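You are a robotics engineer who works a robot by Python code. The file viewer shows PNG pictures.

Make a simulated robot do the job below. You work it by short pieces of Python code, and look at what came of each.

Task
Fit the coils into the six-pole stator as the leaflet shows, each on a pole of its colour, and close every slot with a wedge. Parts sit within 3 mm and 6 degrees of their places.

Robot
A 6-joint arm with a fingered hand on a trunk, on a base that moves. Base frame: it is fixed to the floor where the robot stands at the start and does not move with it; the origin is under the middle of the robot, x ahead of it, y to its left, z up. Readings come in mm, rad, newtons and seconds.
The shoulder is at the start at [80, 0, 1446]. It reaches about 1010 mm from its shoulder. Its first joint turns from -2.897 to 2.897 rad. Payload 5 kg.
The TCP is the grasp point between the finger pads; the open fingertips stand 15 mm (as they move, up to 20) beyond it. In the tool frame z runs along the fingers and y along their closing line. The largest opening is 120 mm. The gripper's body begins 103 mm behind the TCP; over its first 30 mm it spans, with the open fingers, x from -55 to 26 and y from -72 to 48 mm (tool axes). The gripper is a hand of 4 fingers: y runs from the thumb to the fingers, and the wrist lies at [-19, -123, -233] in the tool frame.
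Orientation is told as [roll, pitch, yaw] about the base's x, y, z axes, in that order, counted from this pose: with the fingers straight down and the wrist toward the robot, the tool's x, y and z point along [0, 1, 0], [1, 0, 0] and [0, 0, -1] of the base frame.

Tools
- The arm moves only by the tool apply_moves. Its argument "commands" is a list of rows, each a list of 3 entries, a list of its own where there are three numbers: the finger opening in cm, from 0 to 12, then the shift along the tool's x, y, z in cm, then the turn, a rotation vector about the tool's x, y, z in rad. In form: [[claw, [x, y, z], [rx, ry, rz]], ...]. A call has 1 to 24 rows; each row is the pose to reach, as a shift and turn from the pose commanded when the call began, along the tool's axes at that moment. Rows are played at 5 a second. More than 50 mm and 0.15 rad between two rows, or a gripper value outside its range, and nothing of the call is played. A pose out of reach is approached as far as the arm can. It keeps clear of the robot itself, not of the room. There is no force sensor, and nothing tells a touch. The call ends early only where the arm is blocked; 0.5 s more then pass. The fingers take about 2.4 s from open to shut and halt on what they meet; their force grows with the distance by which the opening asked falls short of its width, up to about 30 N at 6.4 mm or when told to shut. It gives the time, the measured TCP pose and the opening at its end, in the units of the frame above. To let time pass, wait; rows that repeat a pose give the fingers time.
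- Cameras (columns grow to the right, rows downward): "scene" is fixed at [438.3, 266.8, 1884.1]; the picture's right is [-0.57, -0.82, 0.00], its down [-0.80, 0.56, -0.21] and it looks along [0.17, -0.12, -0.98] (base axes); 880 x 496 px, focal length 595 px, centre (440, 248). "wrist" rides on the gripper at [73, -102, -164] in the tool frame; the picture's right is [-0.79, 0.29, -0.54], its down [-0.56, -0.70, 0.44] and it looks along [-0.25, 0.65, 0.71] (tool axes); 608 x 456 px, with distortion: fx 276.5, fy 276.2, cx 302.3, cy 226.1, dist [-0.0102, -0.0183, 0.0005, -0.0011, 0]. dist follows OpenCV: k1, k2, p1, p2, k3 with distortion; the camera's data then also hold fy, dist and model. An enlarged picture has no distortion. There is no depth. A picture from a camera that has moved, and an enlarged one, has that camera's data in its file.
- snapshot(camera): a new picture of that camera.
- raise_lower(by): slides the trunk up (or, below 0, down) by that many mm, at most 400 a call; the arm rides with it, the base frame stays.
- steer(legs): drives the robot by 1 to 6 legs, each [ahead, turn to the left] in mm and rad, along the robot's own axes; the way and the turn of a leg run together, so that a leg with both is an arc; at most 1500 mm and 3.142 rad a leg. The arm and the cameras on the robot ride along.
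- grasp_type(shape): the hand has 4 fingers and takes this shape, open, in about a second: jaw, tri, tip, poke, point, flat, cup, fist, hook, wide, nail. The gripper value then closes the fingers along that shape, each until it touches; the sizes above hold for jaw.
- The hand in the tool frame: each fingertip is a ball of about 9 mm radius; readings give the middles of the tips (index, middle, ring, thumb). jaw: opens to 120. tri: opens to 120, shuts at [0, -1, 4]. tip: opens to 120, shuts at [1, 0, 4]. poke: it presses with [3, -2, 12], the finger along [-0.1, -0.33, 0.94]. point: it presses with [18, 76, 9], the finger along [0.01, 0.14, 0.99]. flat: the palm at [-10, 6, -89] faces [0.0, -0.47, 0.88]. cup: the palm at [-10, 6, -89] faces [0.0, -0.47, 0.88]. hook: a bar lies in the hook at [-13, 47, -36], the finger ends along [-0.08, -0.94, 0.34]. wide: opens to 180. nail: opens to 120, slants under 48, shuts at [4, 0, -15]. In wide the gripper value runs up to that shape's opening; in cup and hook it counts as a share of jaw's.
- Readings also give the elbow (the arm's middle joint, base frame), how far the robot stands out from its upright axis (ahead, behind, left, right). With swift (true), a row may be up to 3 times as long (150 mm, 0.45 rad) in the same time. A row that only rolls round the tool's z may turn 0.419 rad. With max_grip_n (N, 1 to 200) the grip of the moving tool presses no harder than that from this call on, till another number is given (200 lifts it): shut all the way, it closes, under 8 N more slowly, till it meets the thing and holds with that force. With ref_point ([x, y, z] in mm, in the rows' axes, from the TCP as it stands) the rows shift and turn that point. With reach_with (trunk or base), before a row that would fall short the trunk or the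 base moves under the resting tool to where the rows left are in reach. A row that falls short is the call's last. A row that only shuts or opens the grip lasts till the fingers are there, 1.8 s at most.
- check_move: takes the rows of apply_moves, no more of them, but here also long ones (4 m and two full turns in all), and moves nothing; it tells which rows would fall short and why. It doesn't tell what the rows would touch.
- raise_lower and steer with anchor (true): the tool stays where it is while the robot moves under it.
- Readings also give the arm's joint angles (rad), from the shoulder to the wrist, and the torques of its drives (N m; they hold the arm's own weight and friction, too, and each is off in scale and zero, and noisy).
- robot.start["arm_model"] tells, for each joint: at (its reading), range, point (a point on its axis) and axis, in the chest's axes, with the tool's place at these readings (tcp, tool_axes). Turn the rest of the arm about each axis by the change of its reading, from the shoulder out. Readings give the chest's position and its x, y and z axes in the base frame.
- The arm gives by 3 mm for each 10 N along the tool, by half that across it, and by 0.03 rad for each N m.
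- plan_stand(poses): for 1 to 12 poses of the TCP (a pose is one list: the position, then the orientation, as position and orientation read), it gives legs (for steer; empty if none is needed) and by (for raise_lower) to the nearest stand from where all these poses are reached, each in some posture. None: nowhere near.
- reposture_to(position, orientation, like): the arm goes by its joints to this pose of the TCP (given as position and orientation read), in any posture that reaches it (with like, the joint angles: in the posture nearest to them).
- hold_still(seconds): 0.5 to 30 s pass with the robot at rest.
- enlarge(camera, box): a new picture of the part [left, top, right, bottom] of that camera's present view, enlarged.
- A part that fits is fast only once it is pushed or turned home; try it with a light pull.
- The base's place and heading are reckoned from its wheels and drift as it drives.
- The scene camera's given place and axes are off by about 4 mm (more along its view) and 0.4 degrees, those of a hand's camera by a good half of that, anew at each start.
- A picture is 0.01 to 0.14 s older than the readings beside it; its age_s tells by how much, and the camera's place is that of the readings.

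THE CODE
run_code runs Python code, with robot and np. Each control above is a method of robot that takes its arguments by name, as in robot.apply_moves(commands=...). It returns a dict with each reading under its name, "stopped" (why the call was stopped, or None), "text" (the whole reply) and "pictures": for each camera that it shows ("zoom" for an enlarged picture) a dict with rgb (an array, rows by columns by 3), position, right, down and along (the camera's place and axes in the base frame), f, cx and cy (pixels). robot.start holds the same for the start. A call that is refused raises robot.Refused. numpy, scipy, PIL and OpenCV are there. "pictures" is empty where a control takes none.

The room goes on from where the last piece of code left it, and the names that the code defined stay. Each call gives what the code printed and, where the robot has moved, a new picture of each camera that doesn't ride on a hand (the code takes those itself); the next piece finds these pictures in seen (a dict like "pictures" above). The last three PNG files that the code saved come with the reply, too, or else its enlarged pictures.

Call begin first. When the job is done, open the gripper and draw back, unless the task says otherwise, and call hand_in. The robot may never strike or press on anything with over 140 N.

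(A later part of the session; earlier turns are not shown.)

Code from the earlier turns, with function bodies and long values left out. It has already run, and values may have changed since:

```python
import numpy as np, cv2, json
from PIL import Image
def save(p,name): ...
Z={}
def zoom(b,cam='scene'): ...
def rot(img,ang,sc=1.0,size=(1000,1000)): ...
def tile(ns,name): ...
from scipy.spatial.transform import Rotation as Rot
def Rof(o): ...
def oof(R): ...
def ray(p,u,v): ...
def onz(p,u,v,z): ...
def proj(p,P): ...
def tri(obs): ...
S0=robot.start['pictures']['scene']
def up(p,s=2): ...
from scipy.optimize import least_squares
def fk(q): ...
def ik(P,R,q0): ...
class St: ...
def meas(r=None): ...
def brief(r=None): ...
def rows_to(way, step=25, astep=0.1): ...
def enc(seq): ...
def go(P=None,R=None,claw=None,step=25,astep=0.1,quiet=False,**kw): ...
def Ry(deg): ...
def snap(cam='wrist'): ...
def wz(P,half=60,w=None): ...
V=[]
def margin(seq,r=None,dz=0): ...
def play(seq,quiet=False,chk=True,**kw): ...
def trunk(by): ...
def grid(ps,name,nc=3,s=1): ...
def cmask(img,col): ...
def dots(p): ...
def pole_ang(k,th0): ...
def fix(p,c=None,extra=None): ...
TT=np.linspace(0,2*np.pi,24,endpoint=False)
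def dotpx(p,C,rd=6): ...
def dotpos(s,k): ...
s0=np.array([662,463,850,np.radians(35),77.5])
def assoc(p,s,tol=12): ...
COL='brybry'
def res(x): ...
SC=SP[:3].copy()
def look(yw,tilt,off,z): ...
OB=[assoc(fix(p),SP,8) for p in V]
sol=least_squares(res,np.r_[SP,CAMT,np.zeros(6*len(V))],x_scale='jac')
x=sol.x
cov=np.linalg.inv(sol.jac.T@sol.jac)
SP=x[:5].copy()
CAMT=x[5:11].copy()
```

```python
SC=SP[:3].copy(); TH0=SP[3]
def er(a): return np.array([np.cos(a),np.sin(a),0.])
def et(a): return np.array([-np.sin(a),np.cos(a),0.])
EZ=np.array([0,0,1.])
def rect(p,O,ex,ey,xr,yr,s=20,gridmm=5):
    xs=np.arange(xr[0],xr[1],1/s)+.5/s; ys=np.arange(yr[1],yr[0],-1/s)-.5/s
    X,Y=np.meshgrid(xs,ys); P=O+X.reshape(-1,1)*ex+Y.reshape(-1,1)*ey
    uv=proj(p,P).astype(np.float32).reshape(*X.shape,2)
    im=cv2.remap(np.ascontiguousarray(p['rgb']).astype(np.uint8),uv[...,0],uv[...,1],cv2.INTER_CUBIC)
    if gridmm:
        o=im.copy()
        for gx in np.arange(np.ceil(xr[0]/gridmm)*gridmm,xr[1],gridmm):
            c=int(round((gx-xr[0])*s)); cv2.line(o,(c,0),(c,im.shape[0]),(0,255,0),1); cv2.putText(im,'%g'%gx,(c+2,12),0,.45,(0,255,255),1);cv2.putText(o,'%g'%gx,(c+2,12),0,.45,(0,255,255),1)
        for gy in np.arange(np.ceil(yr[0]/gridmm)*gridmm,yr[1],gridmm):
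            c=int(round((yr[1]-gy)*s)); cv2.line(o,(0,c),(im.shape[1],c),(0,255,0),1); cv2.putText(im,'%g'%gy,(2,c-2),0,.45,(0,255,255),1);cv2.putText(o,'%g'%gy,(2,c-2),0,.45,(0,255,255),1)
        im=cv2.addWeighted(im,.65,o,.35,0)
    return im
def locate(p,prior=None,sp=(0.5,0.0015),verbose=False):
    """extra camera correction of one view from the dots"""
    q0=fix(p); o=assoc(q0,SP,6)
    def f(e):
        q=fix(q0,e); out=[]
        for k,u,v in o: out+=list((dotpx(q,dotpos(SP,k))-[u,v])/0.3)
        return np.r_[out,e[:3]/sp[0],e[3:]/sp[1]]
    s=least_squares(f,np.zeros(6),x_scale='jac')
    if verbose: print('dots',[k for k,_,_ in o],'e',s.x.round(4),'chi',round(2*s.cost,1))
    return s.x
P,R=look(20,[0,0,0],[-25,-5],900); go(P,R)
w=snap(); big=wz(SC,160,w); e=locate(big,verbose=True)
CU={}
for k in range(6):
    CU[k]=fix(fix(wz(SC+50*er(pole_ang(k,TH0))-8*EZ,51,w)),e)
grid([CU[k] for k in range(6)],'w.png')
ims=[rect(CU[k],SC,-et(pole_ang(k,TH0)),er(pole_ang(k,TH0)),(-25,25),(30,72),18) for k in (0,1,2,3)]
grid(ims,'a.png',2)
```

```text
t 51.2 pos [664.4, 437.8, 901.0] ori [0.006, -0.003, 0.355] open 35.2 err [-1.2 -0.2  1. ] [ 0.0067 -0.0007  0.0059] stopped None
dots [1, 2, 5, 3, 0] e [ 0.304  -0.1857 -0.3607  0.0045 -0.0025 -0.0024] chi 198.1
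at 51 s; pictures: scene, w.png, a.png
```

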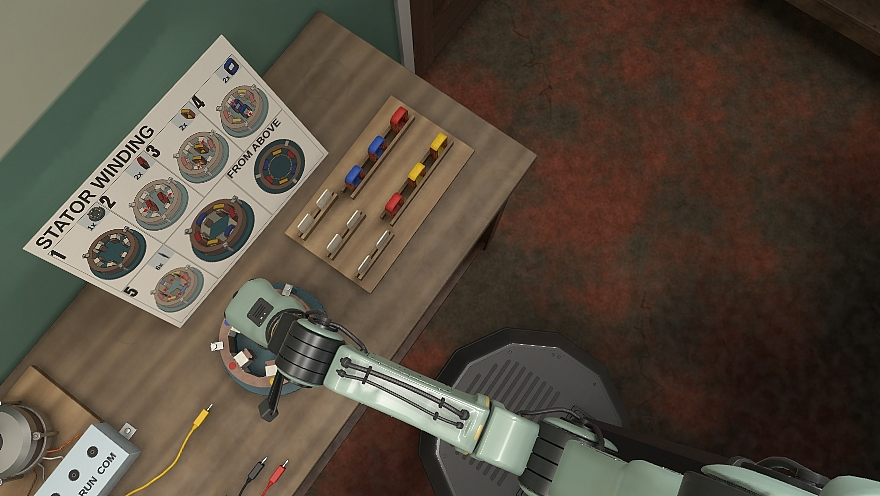

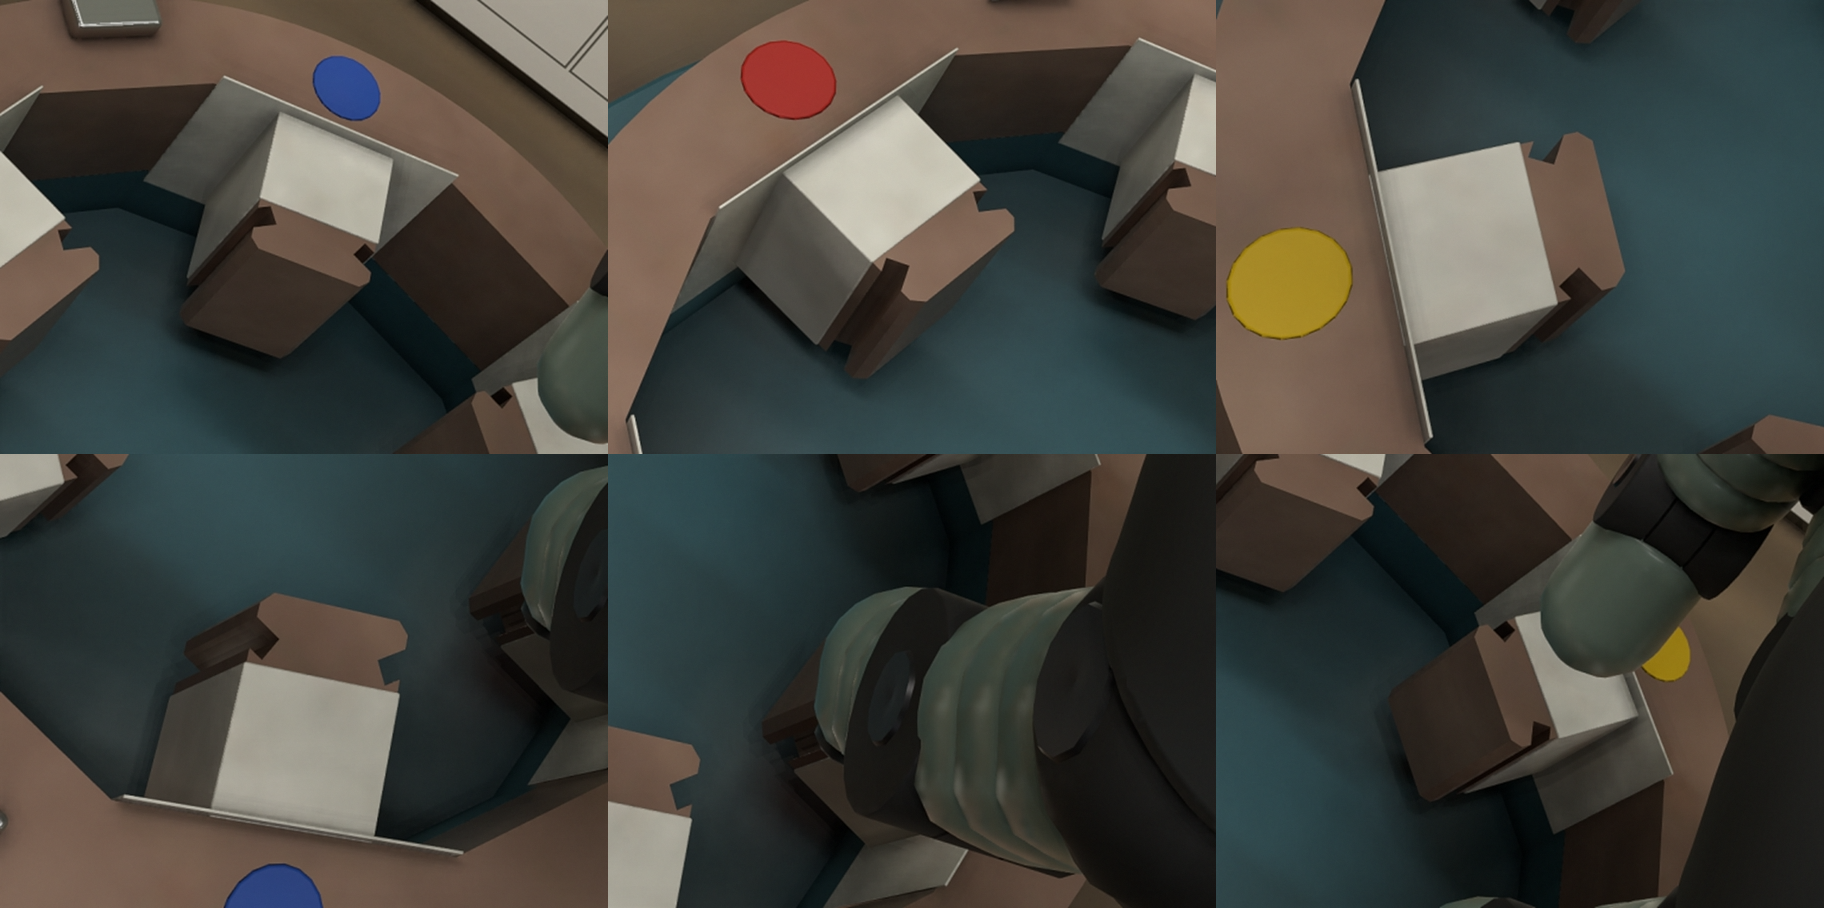

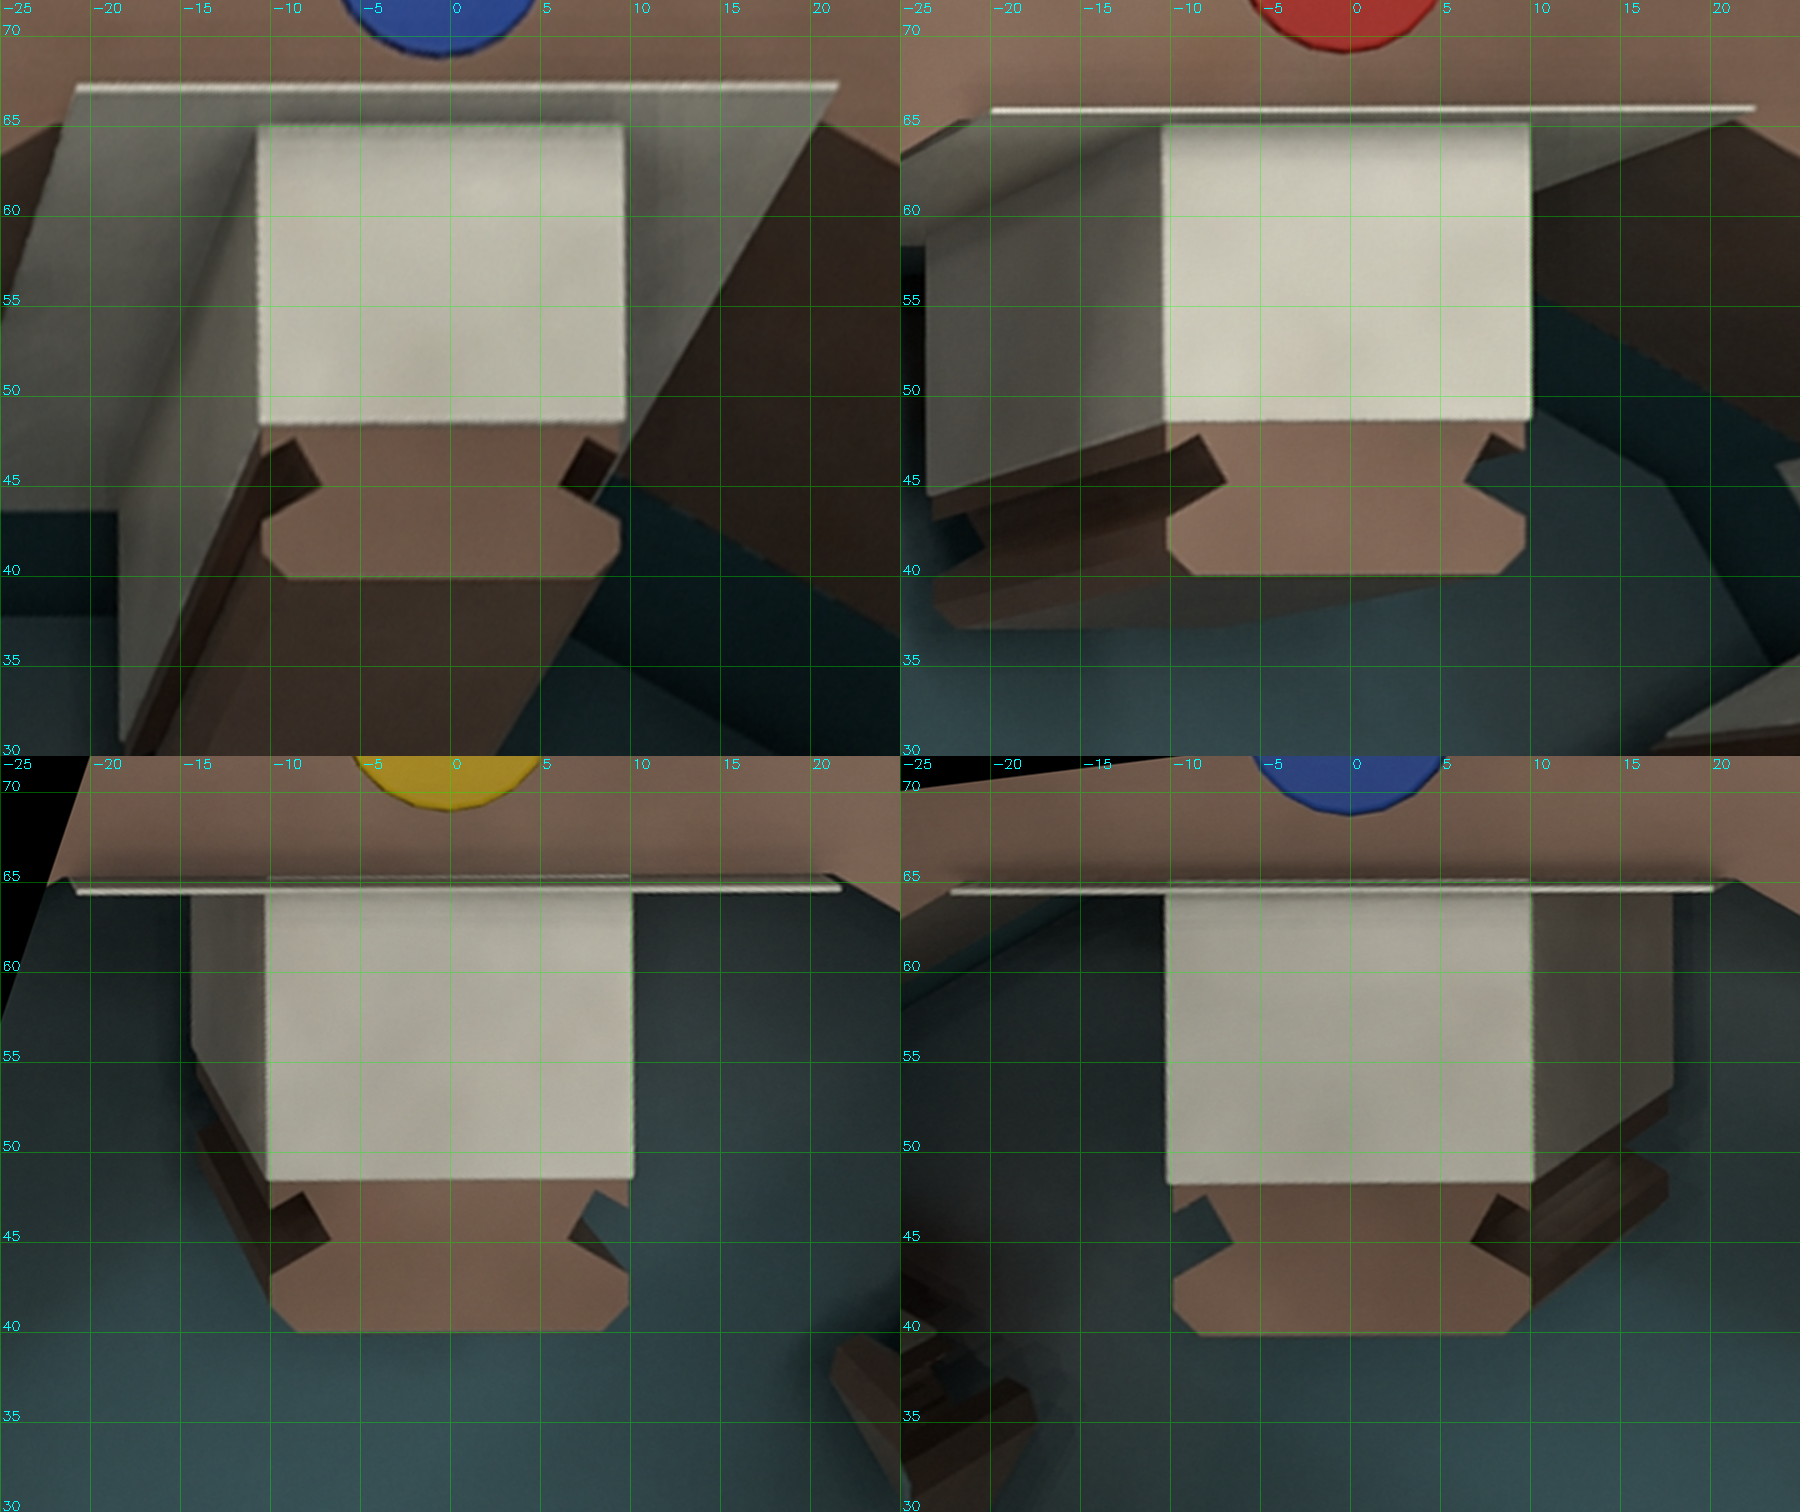

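```python
def locate(p,sp=(0.5,0.0015),verbose=False):
    q0=fix(p); o=assoc(q0,SP,6)
    # keep only whole dots: area must agree with the model
    def f(e):
        q=fix(q0,e); out=[]
        for k,u,v in o: out+=list((dotpx(q,dotpos(SP,k))-[u,v])/0.3)
        return np.r_[out,e[:3]/sp[0],e[3:]/sp[1]]
    while True:
        s=least_squares(f,np.zeros(6),x_scale='jac',loss='soft_l1')
        rr=np.linalg.norm(s.fun[:-6].reshape(-1,2),axis=1) if o else np.zeros(1)
        if rr.max()>4.5 and len(o)>3: o.pop(int(rr.argmax()))
        else: break
    if verbose: print('dots',[k for k,_,_ in o],'e',s.x.round(4),'res',(rr*.3).round(2))
    return s.x
e2=locate(big,verbose=True)
CU={k:fix(fix(CU[k],-e),e2) for k in CU}
a=pole_ang(0,TH0)
grid([rect(CU[0],SC+40*er(a),-et(a),EZ,(-25,25),(-50,8),15),rect(CU[0],SC+65*er(a),-et(a),EZ,(-35,15),(-50,8),15)],'a.png',2)
go([665,400,950],Ry(20))
T=[]
for P,yw in [([740,130,930],20),([760,60,920],-10),([720,170,915],60),([780,100,915],100)]:
    go(P,Ry(yw)); w=snap(); T.append(fix(w))
    T.append(fix(wz([735,152,835],51,w)))
grid(T,'w.png',4)
```

```text
dots [1, 2, 3, 0] e [ 0.2079 -0.5604 -0.913   0.0016  0.0002 -0.    ] res [0.16 0.04 0.05 0.18]
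t 52.2 pos [662.8, 399.2, 949.9] ori [0.006, -0.005, 0.355] open 35.2 err [-2.2 -0.8 -0.1] [ 0.0074 -0.0026  0.0059] stopped None
t 55.2 pos [741.2, 130.3, 931.1] ori [0.006, -0.003, 0.356] open 35.2 err [1.2 0.3 1.1] [ 0.0067 -0.0007  0.0069] stopped None
t 56.8 pos [761.2, 59.6, 921.4] ori [0.01, 0.002, -0.173] open 35.2 err [ 1.2 -0.4  1.4] [0.0102 0.0002 0.0015] stopped None
t 59.7 pos [720.6, 171.3, 913.9] ori [0.003, -0.003, 1.05] open 35.2 err [ 0.6  1.3 -1.1] [0.0041 0.0011 0.0028] stopped None
t 61.8 pos [780.9, 101.0, 913.5] ori [-0.001, -0.003, 1.751] open 35.2 err [ 0.9  1.  -1.5] [ 0.0031 -0.0005  0.0057] stopped None
Traceback (most recent call last):
  File "code15", line 25, in <module>
    grid(T,'w.png',4)
    ~~~~^^^^^^^^^^^^^
  File "code10", line 28, in grid
    Image.fromarray(np.vstack([np.hstack(ims[i:i+nc]) for i in range(0,len(ims),nc)]).astype(np.uint8)).save(name)
                               ~~~~~~~~~^^^^^^^^^^^^^
ValueError: all the input array dimensions except for the concatenation axis must match exactly, but along dimension 0, the array at index 0 has size 456 and the array at index 1 has size 454
at 62 s; pictures: scene, a.png
```

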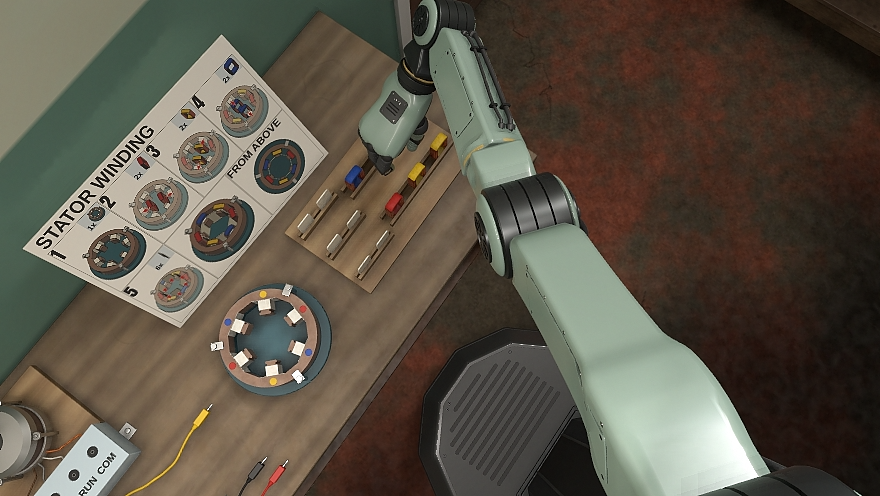

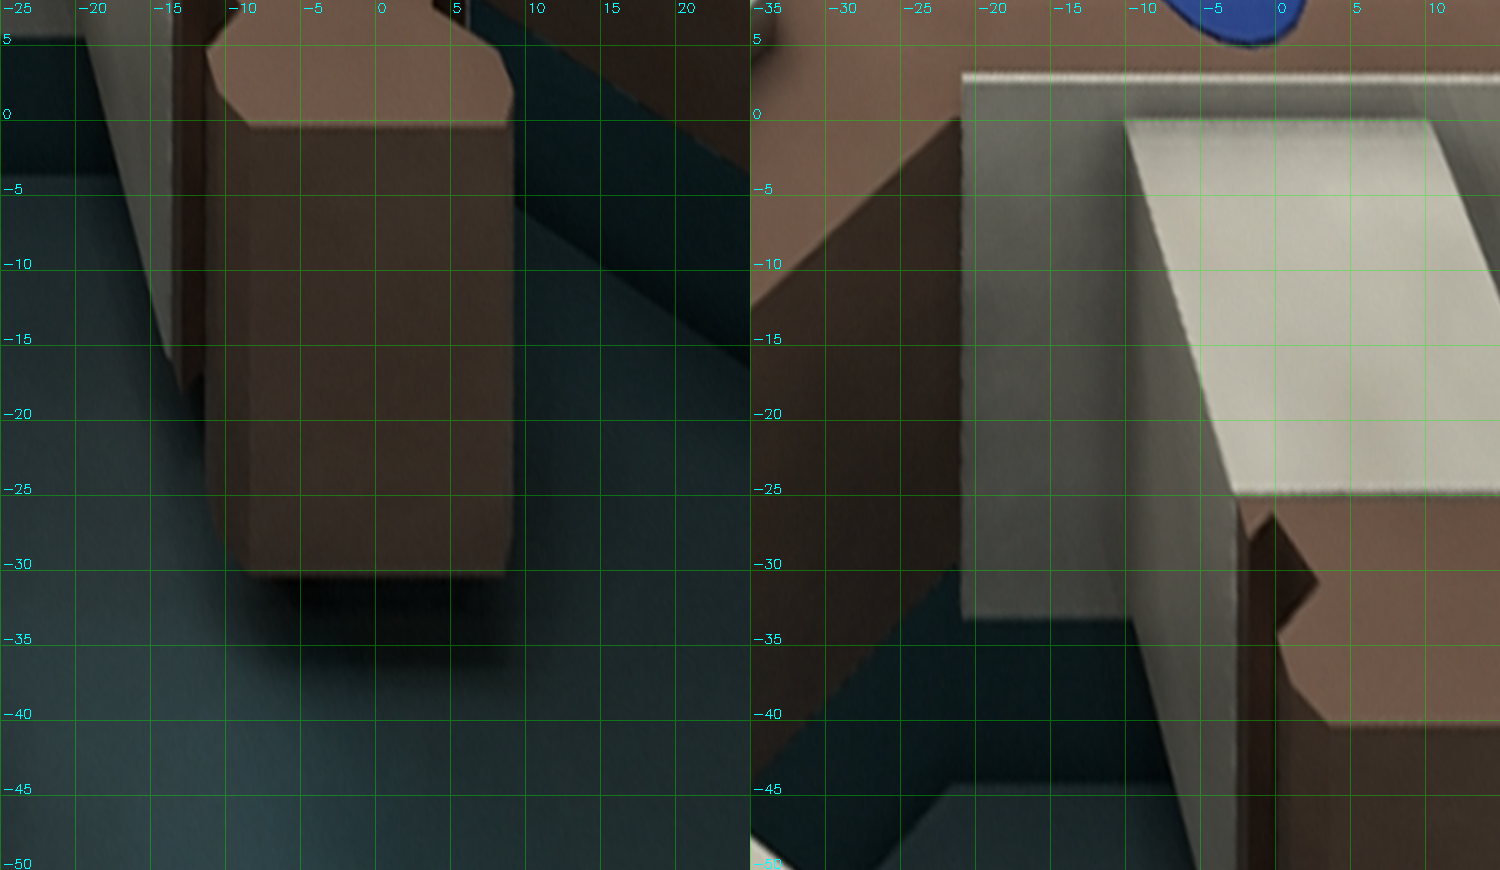

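```python
def grid(ps,name,nc=3,s=1):
    ims=[up(p,s) if isinstance(p,dict) else p for p in ps]
    H=max(i.shape[0] for i in ims);W=max(i.shape[1] for i in ims)
    ims=[np.pad(i,((0,H-i.shape[0]),(0,W-i.shape[1]),(0,0))) for i in ims]
    while len(ims)%nc: ims.append(np.zeros_like(ims[0]))
    Image.fromarray(np.vstack([np.hstack(ims[i:i+nc]) for i in range(0,len(ims),nc)]).astype(np.uint8)).save(name)
grid(T[0::2],'w.png',2,1.5); grid(T[1::2],'a.png',2,1.5)
```

```text
at 62 s; pictures: w.png, a.png
```

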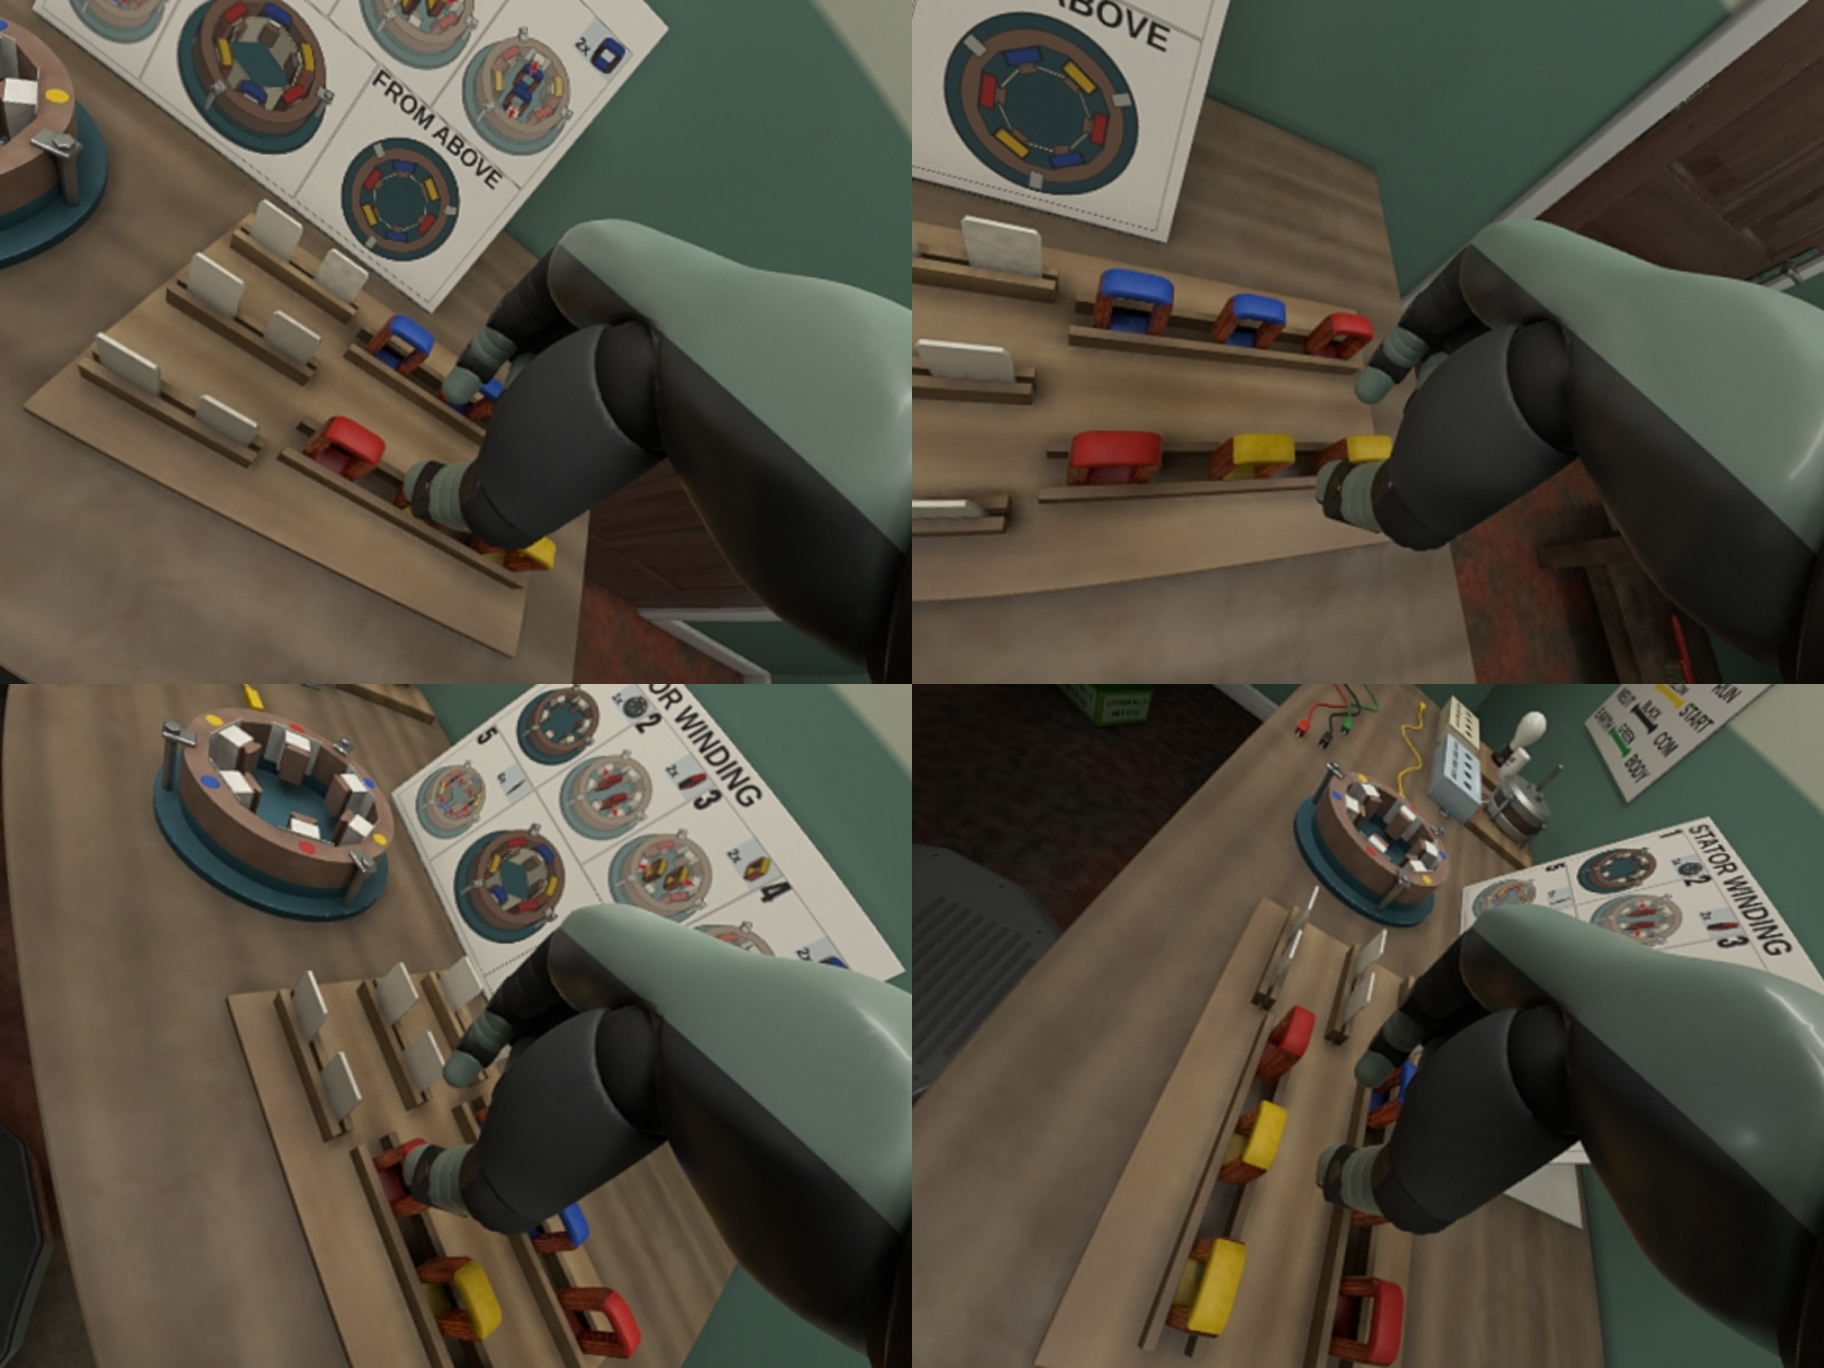

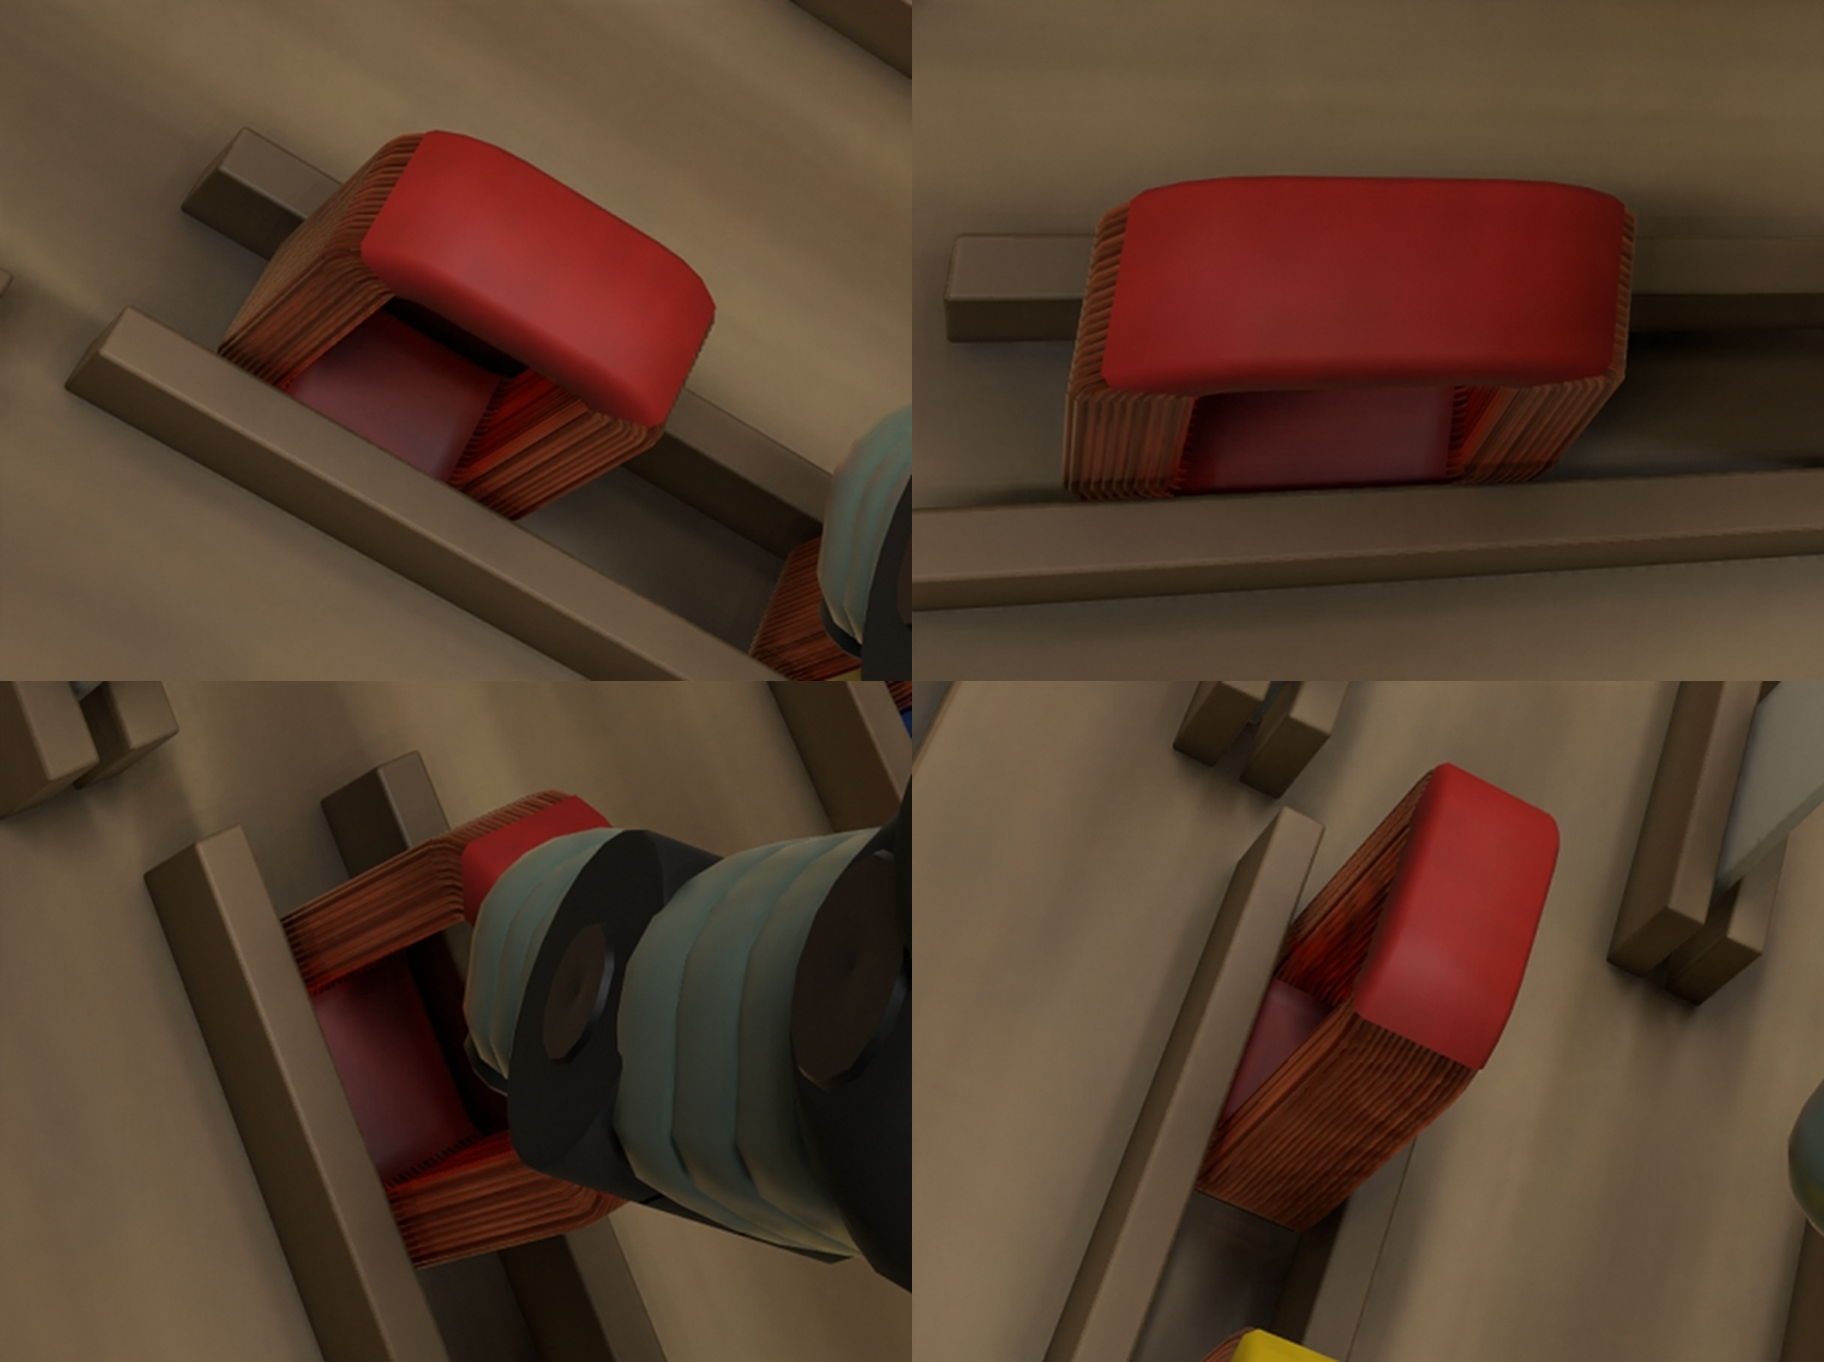

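```python
def g(p,u,v,ox,oy,s=1.5): return (p,(u-ox+.5)/s-.5,(v-oy+.5)/s-.5)
A,B,C_,D=T[1::2]
print(tri([g(A,128,307,0,0),g(C_,241,827,0,681),g(D,1324,827,912,681)]))
print(tri([g(A,100,352,0,0),g(C_,198,842,0,681),g(D,1285,808,912,681)]))
print(tri([g(A,66,386,0,0),g(C_,145,877,0,681),g(D,1240,860,912,681)]))
print(tri([g(A,245,128,0,0),g(B,958,235,912,0),g(C_,416,752,0,681)]))
print(tri([g(A,219,168,0,0),g(B,947,297,912,0),g(C_,378,764,0,681)]))
go([700,120,930],Ry(30))
R=Ry(20)@Rot.from_rotvec([np.radians(-15),0,0]).as_matrix()
go([650,40,880],R); w=snap(); F1=[fix(w),fix(wz([735,152,830],51,w)),fix(wz([700,232,830],51,w)),fix(wz([815,195,830],51,w))]
grid(F1,'w.png',2,1.5); print(w['position'])
```

```text
(array([716.24680649, 176.49284906, 825.43378077]), [array([3.9, 3. ]), array([-4. , -3.3]), array([2.6, 0.8])])
(array([711.27393173, 174.7668787 , 825.48554466]), [array([3.3, 2.2]), array([-4.3, -1.7]), array([3.1, 0.5])])
(array([711.07851057, 174.63889182, 810.83343511]), [array([3.4, 3.6]), array([-3.5, -3.4]), array([2.9, 0.9])])
(array([737.08247623, 184.11053981, 827.01364864]), [array([2.5, 3.2]), array([ 1.7, -3.2]), array([-2.6, -3.7])])
(array([731.75275647, 182.27123586, 828.10254937]), [array([3.1, 2.5]), array([-0.8, -2.8]), array([-2.5, -2.2])])
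t 64.8 pos [700.5, 120.3, 930.1] ori [0.0, -0.009, 0.526] open 35.2 err [0.5 0.3 0.1] [ 0.0045 -0.0078  0.0024] stopped None
t 66.9 pos [649.9, 39.4, 878.3] ori [0.001, -0.264, 0.349] open 34.9 err [-0.1 -0.6 -1.7] [ 0.0017 -0.0017  0.0002] stopped None
[ 493.5   60.5 1011.2]
at 67 s; pictures: scene, w.png
```

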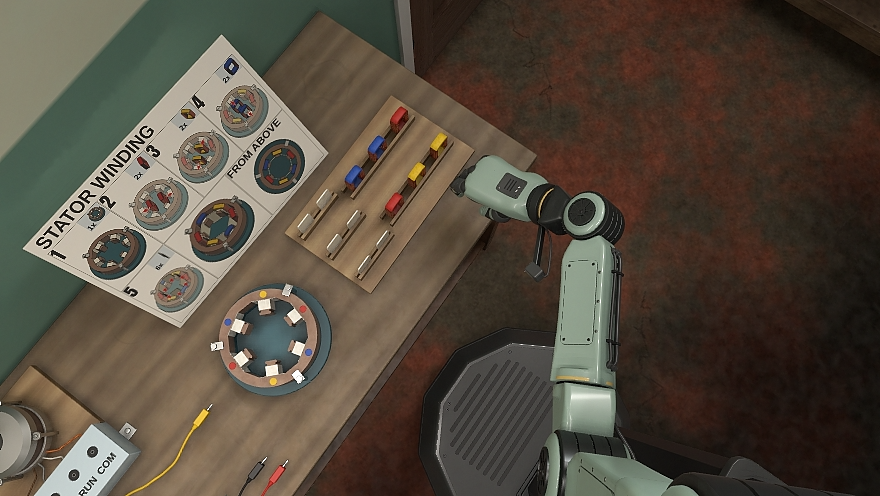

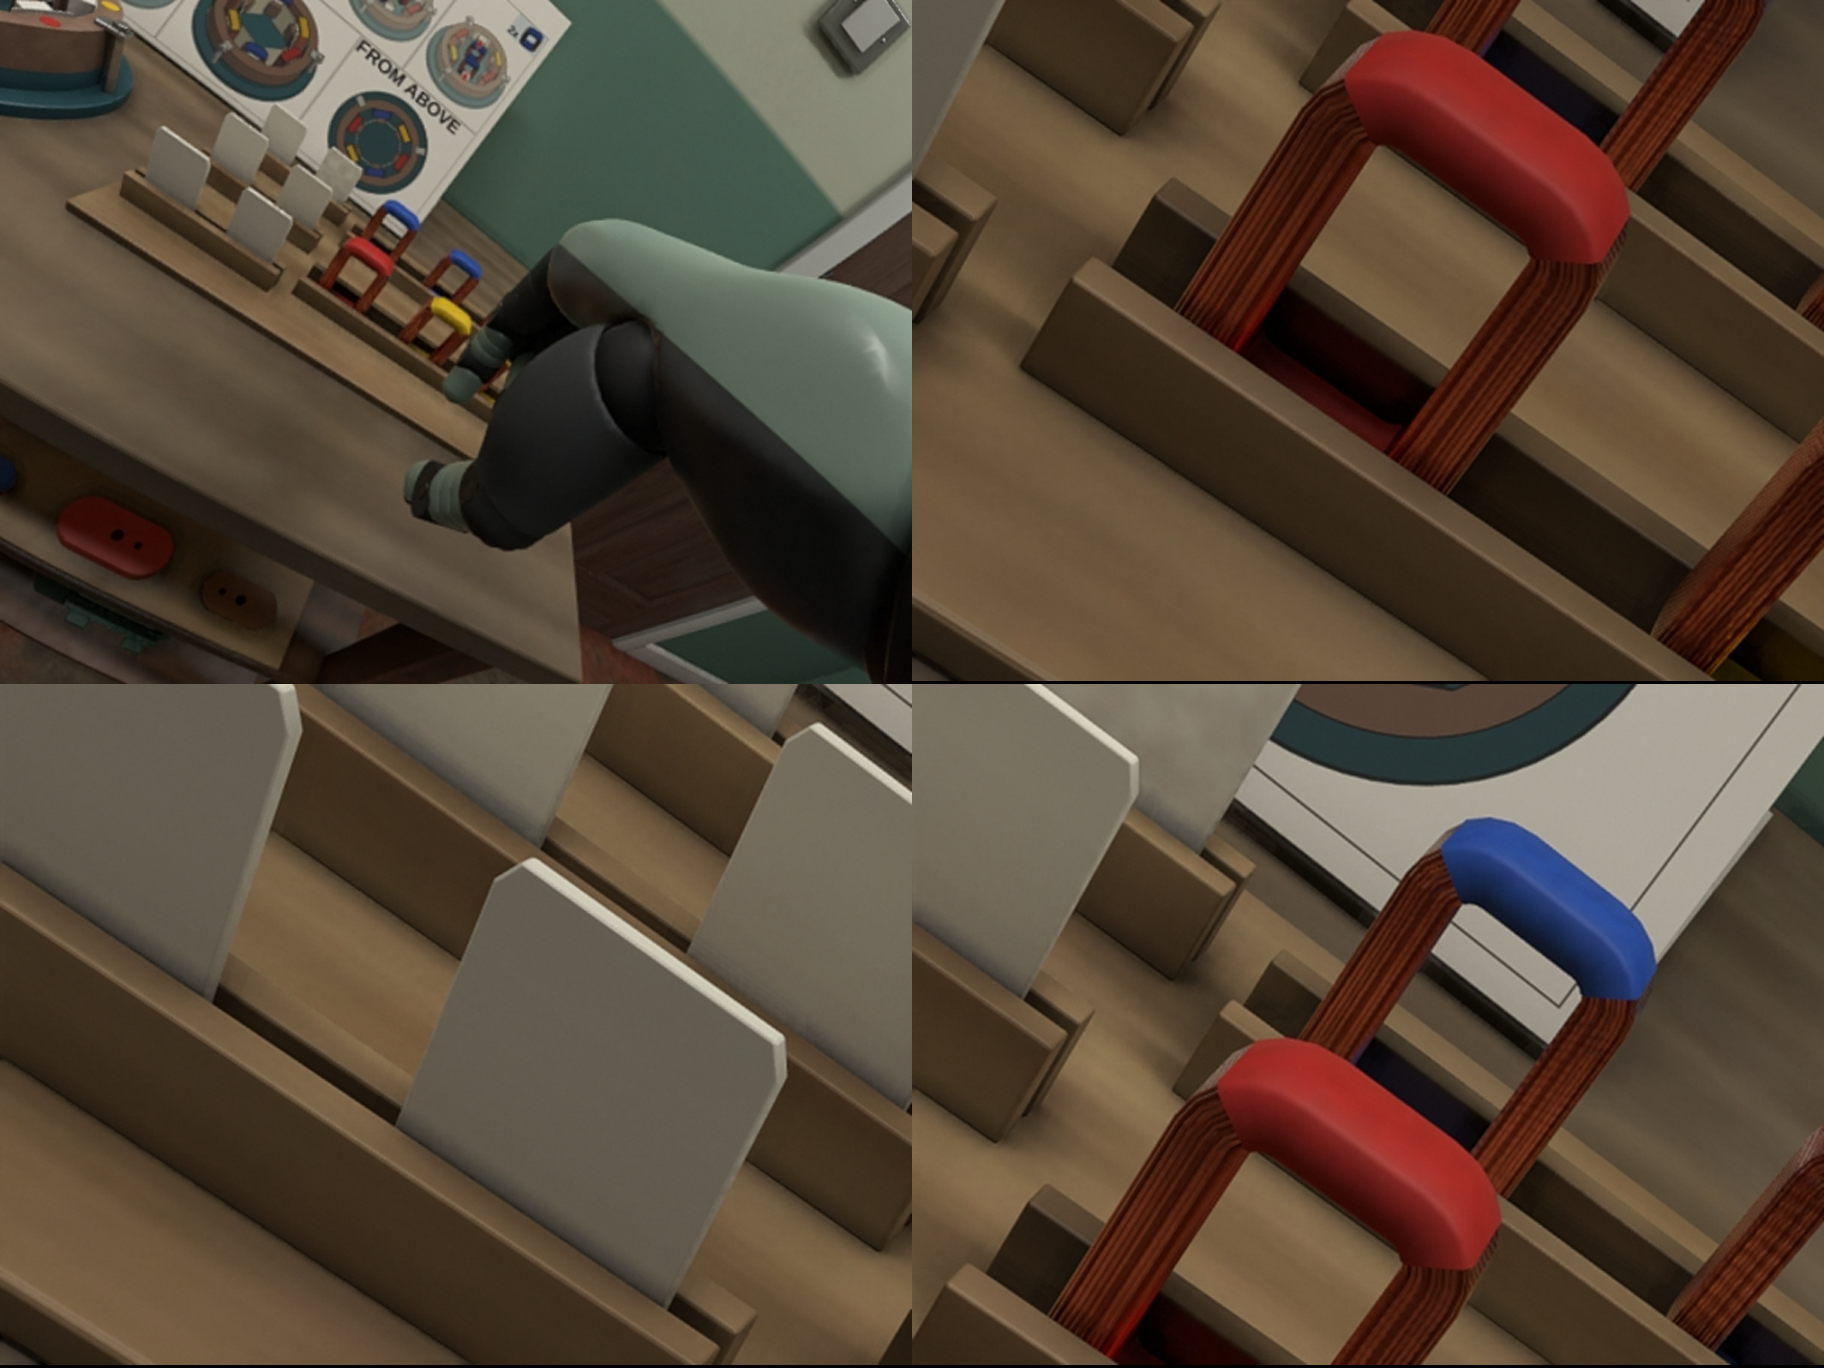

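```python
A,B,C_,D=T[1::2]
pts=[]
for ob,sc in [([g(A,128,307,0,0),g(C_,241,827,0,681),g(D,1324,827,912,681),g(F1[1],1092,259,912,0)],(969,919)),
 ([g(A,100,352,0,0),g(C_,198,842,0,681),g(D,1285,808,912,681),g(F1[1],1073,280,912,0)],(937,897)),
 ([g(A,66,386,0,0),g(C_,145,877,0,681),g(F1[1],1021,367,912,0)],(943,920)),
 ([g(A,245,128,0,0),g(B,958,235,912,0),g(C_,416,752,0,681),g(F1[1],1173,179,912,0)],(815,816)),
 ([g(A,219,168,0,0),g(B,947,297,912,0),g(C_,378,764,0,681),g(F1[1],1154,196,912,0)],(846,838))]:
    X,rs=tri(ob); print(X.round(1),rs); pts.append((X,sc))
for p in T[0::2]+[F1[0]]: pass
nT=np.radians(20)
TO=np.array([711.3,174.8,826.])
ims=[rect(p,TO,-et(nT),er(nT),(-130,190),(-20,140),2.8,20) for p in (T[0],T[2],T[6],S0)]
grid(ims,'a.png',2)
```

```text
[716.4 176.8 824.3] [array([1.7, 2.9]), array([-5.9, -3.4]), array([1.7, 3.1]), array([ 2.1, -2.3])]
[711.4 175.  824.3] [array([1.3, 2.3]), array([-6.2, -1.5]), array([2. , 3.2]), array([ 1.5, -3.2])]
[712.5 175.3 807.5] [array([ 3.3, -0.1]), array([-2.8, -3.1]), array([1. , 0.9])]
[738.2 184.6 823.9] [array([0.6, 2.8]), array([ 3.3, -6. ]), array([-5. , -1.8]), array([ 1.1, -1. ])]
[733.2 182.9 824. ] [array([0.4, 2.1]), array([ 1.3, -6.6]), array([-5.8,  0.2]), array([ 1.6, -1.2])]
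at 67 s; pictures: a.png
```

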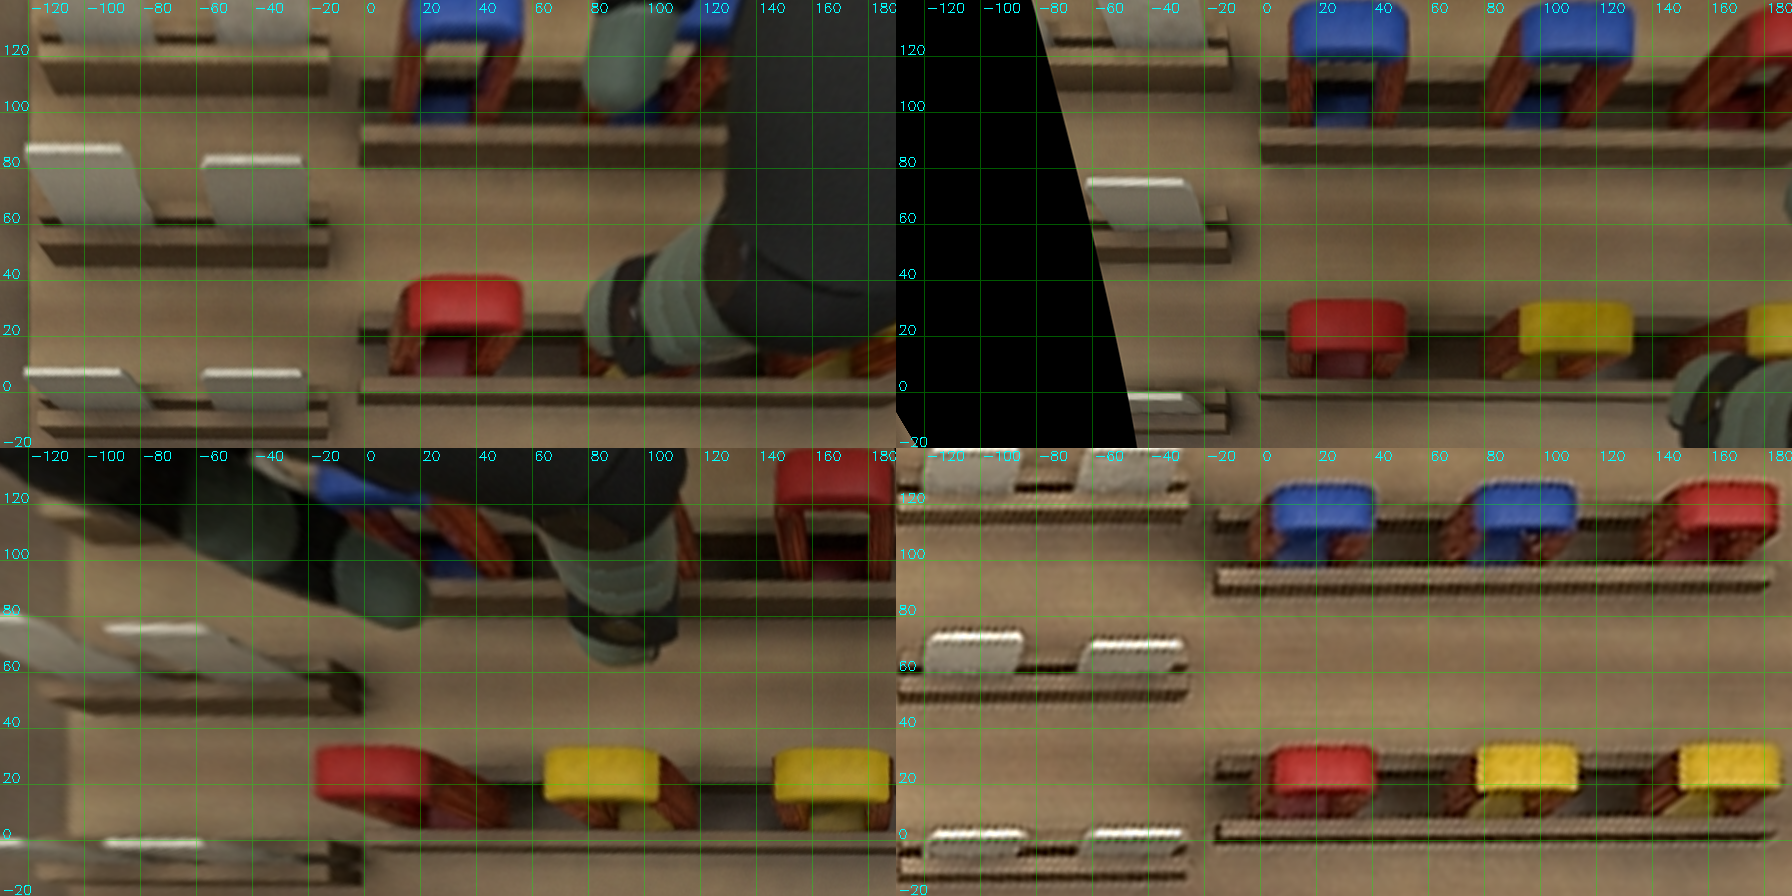

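```python
TN=er(nT); TS=-et(nT); TO=np.array([711.4,175.0,0.])
grid([rect(F1[1],TO+6.7*TN,TS,EZ,(5,55),(815,868),17),rect(T[1],TO+6.7*TN,TS,EZ,(5,55),(815,868),17),
      rect(F1[2],TO-4*TN,TS,EZ,(-62,-12),(815,868),17),rect(T[3],TO+856*EZ,TS,TN,(5,55),(-12,41),17)],'a.png',2)
```

```text
at 67 s; pictures: a.png
```

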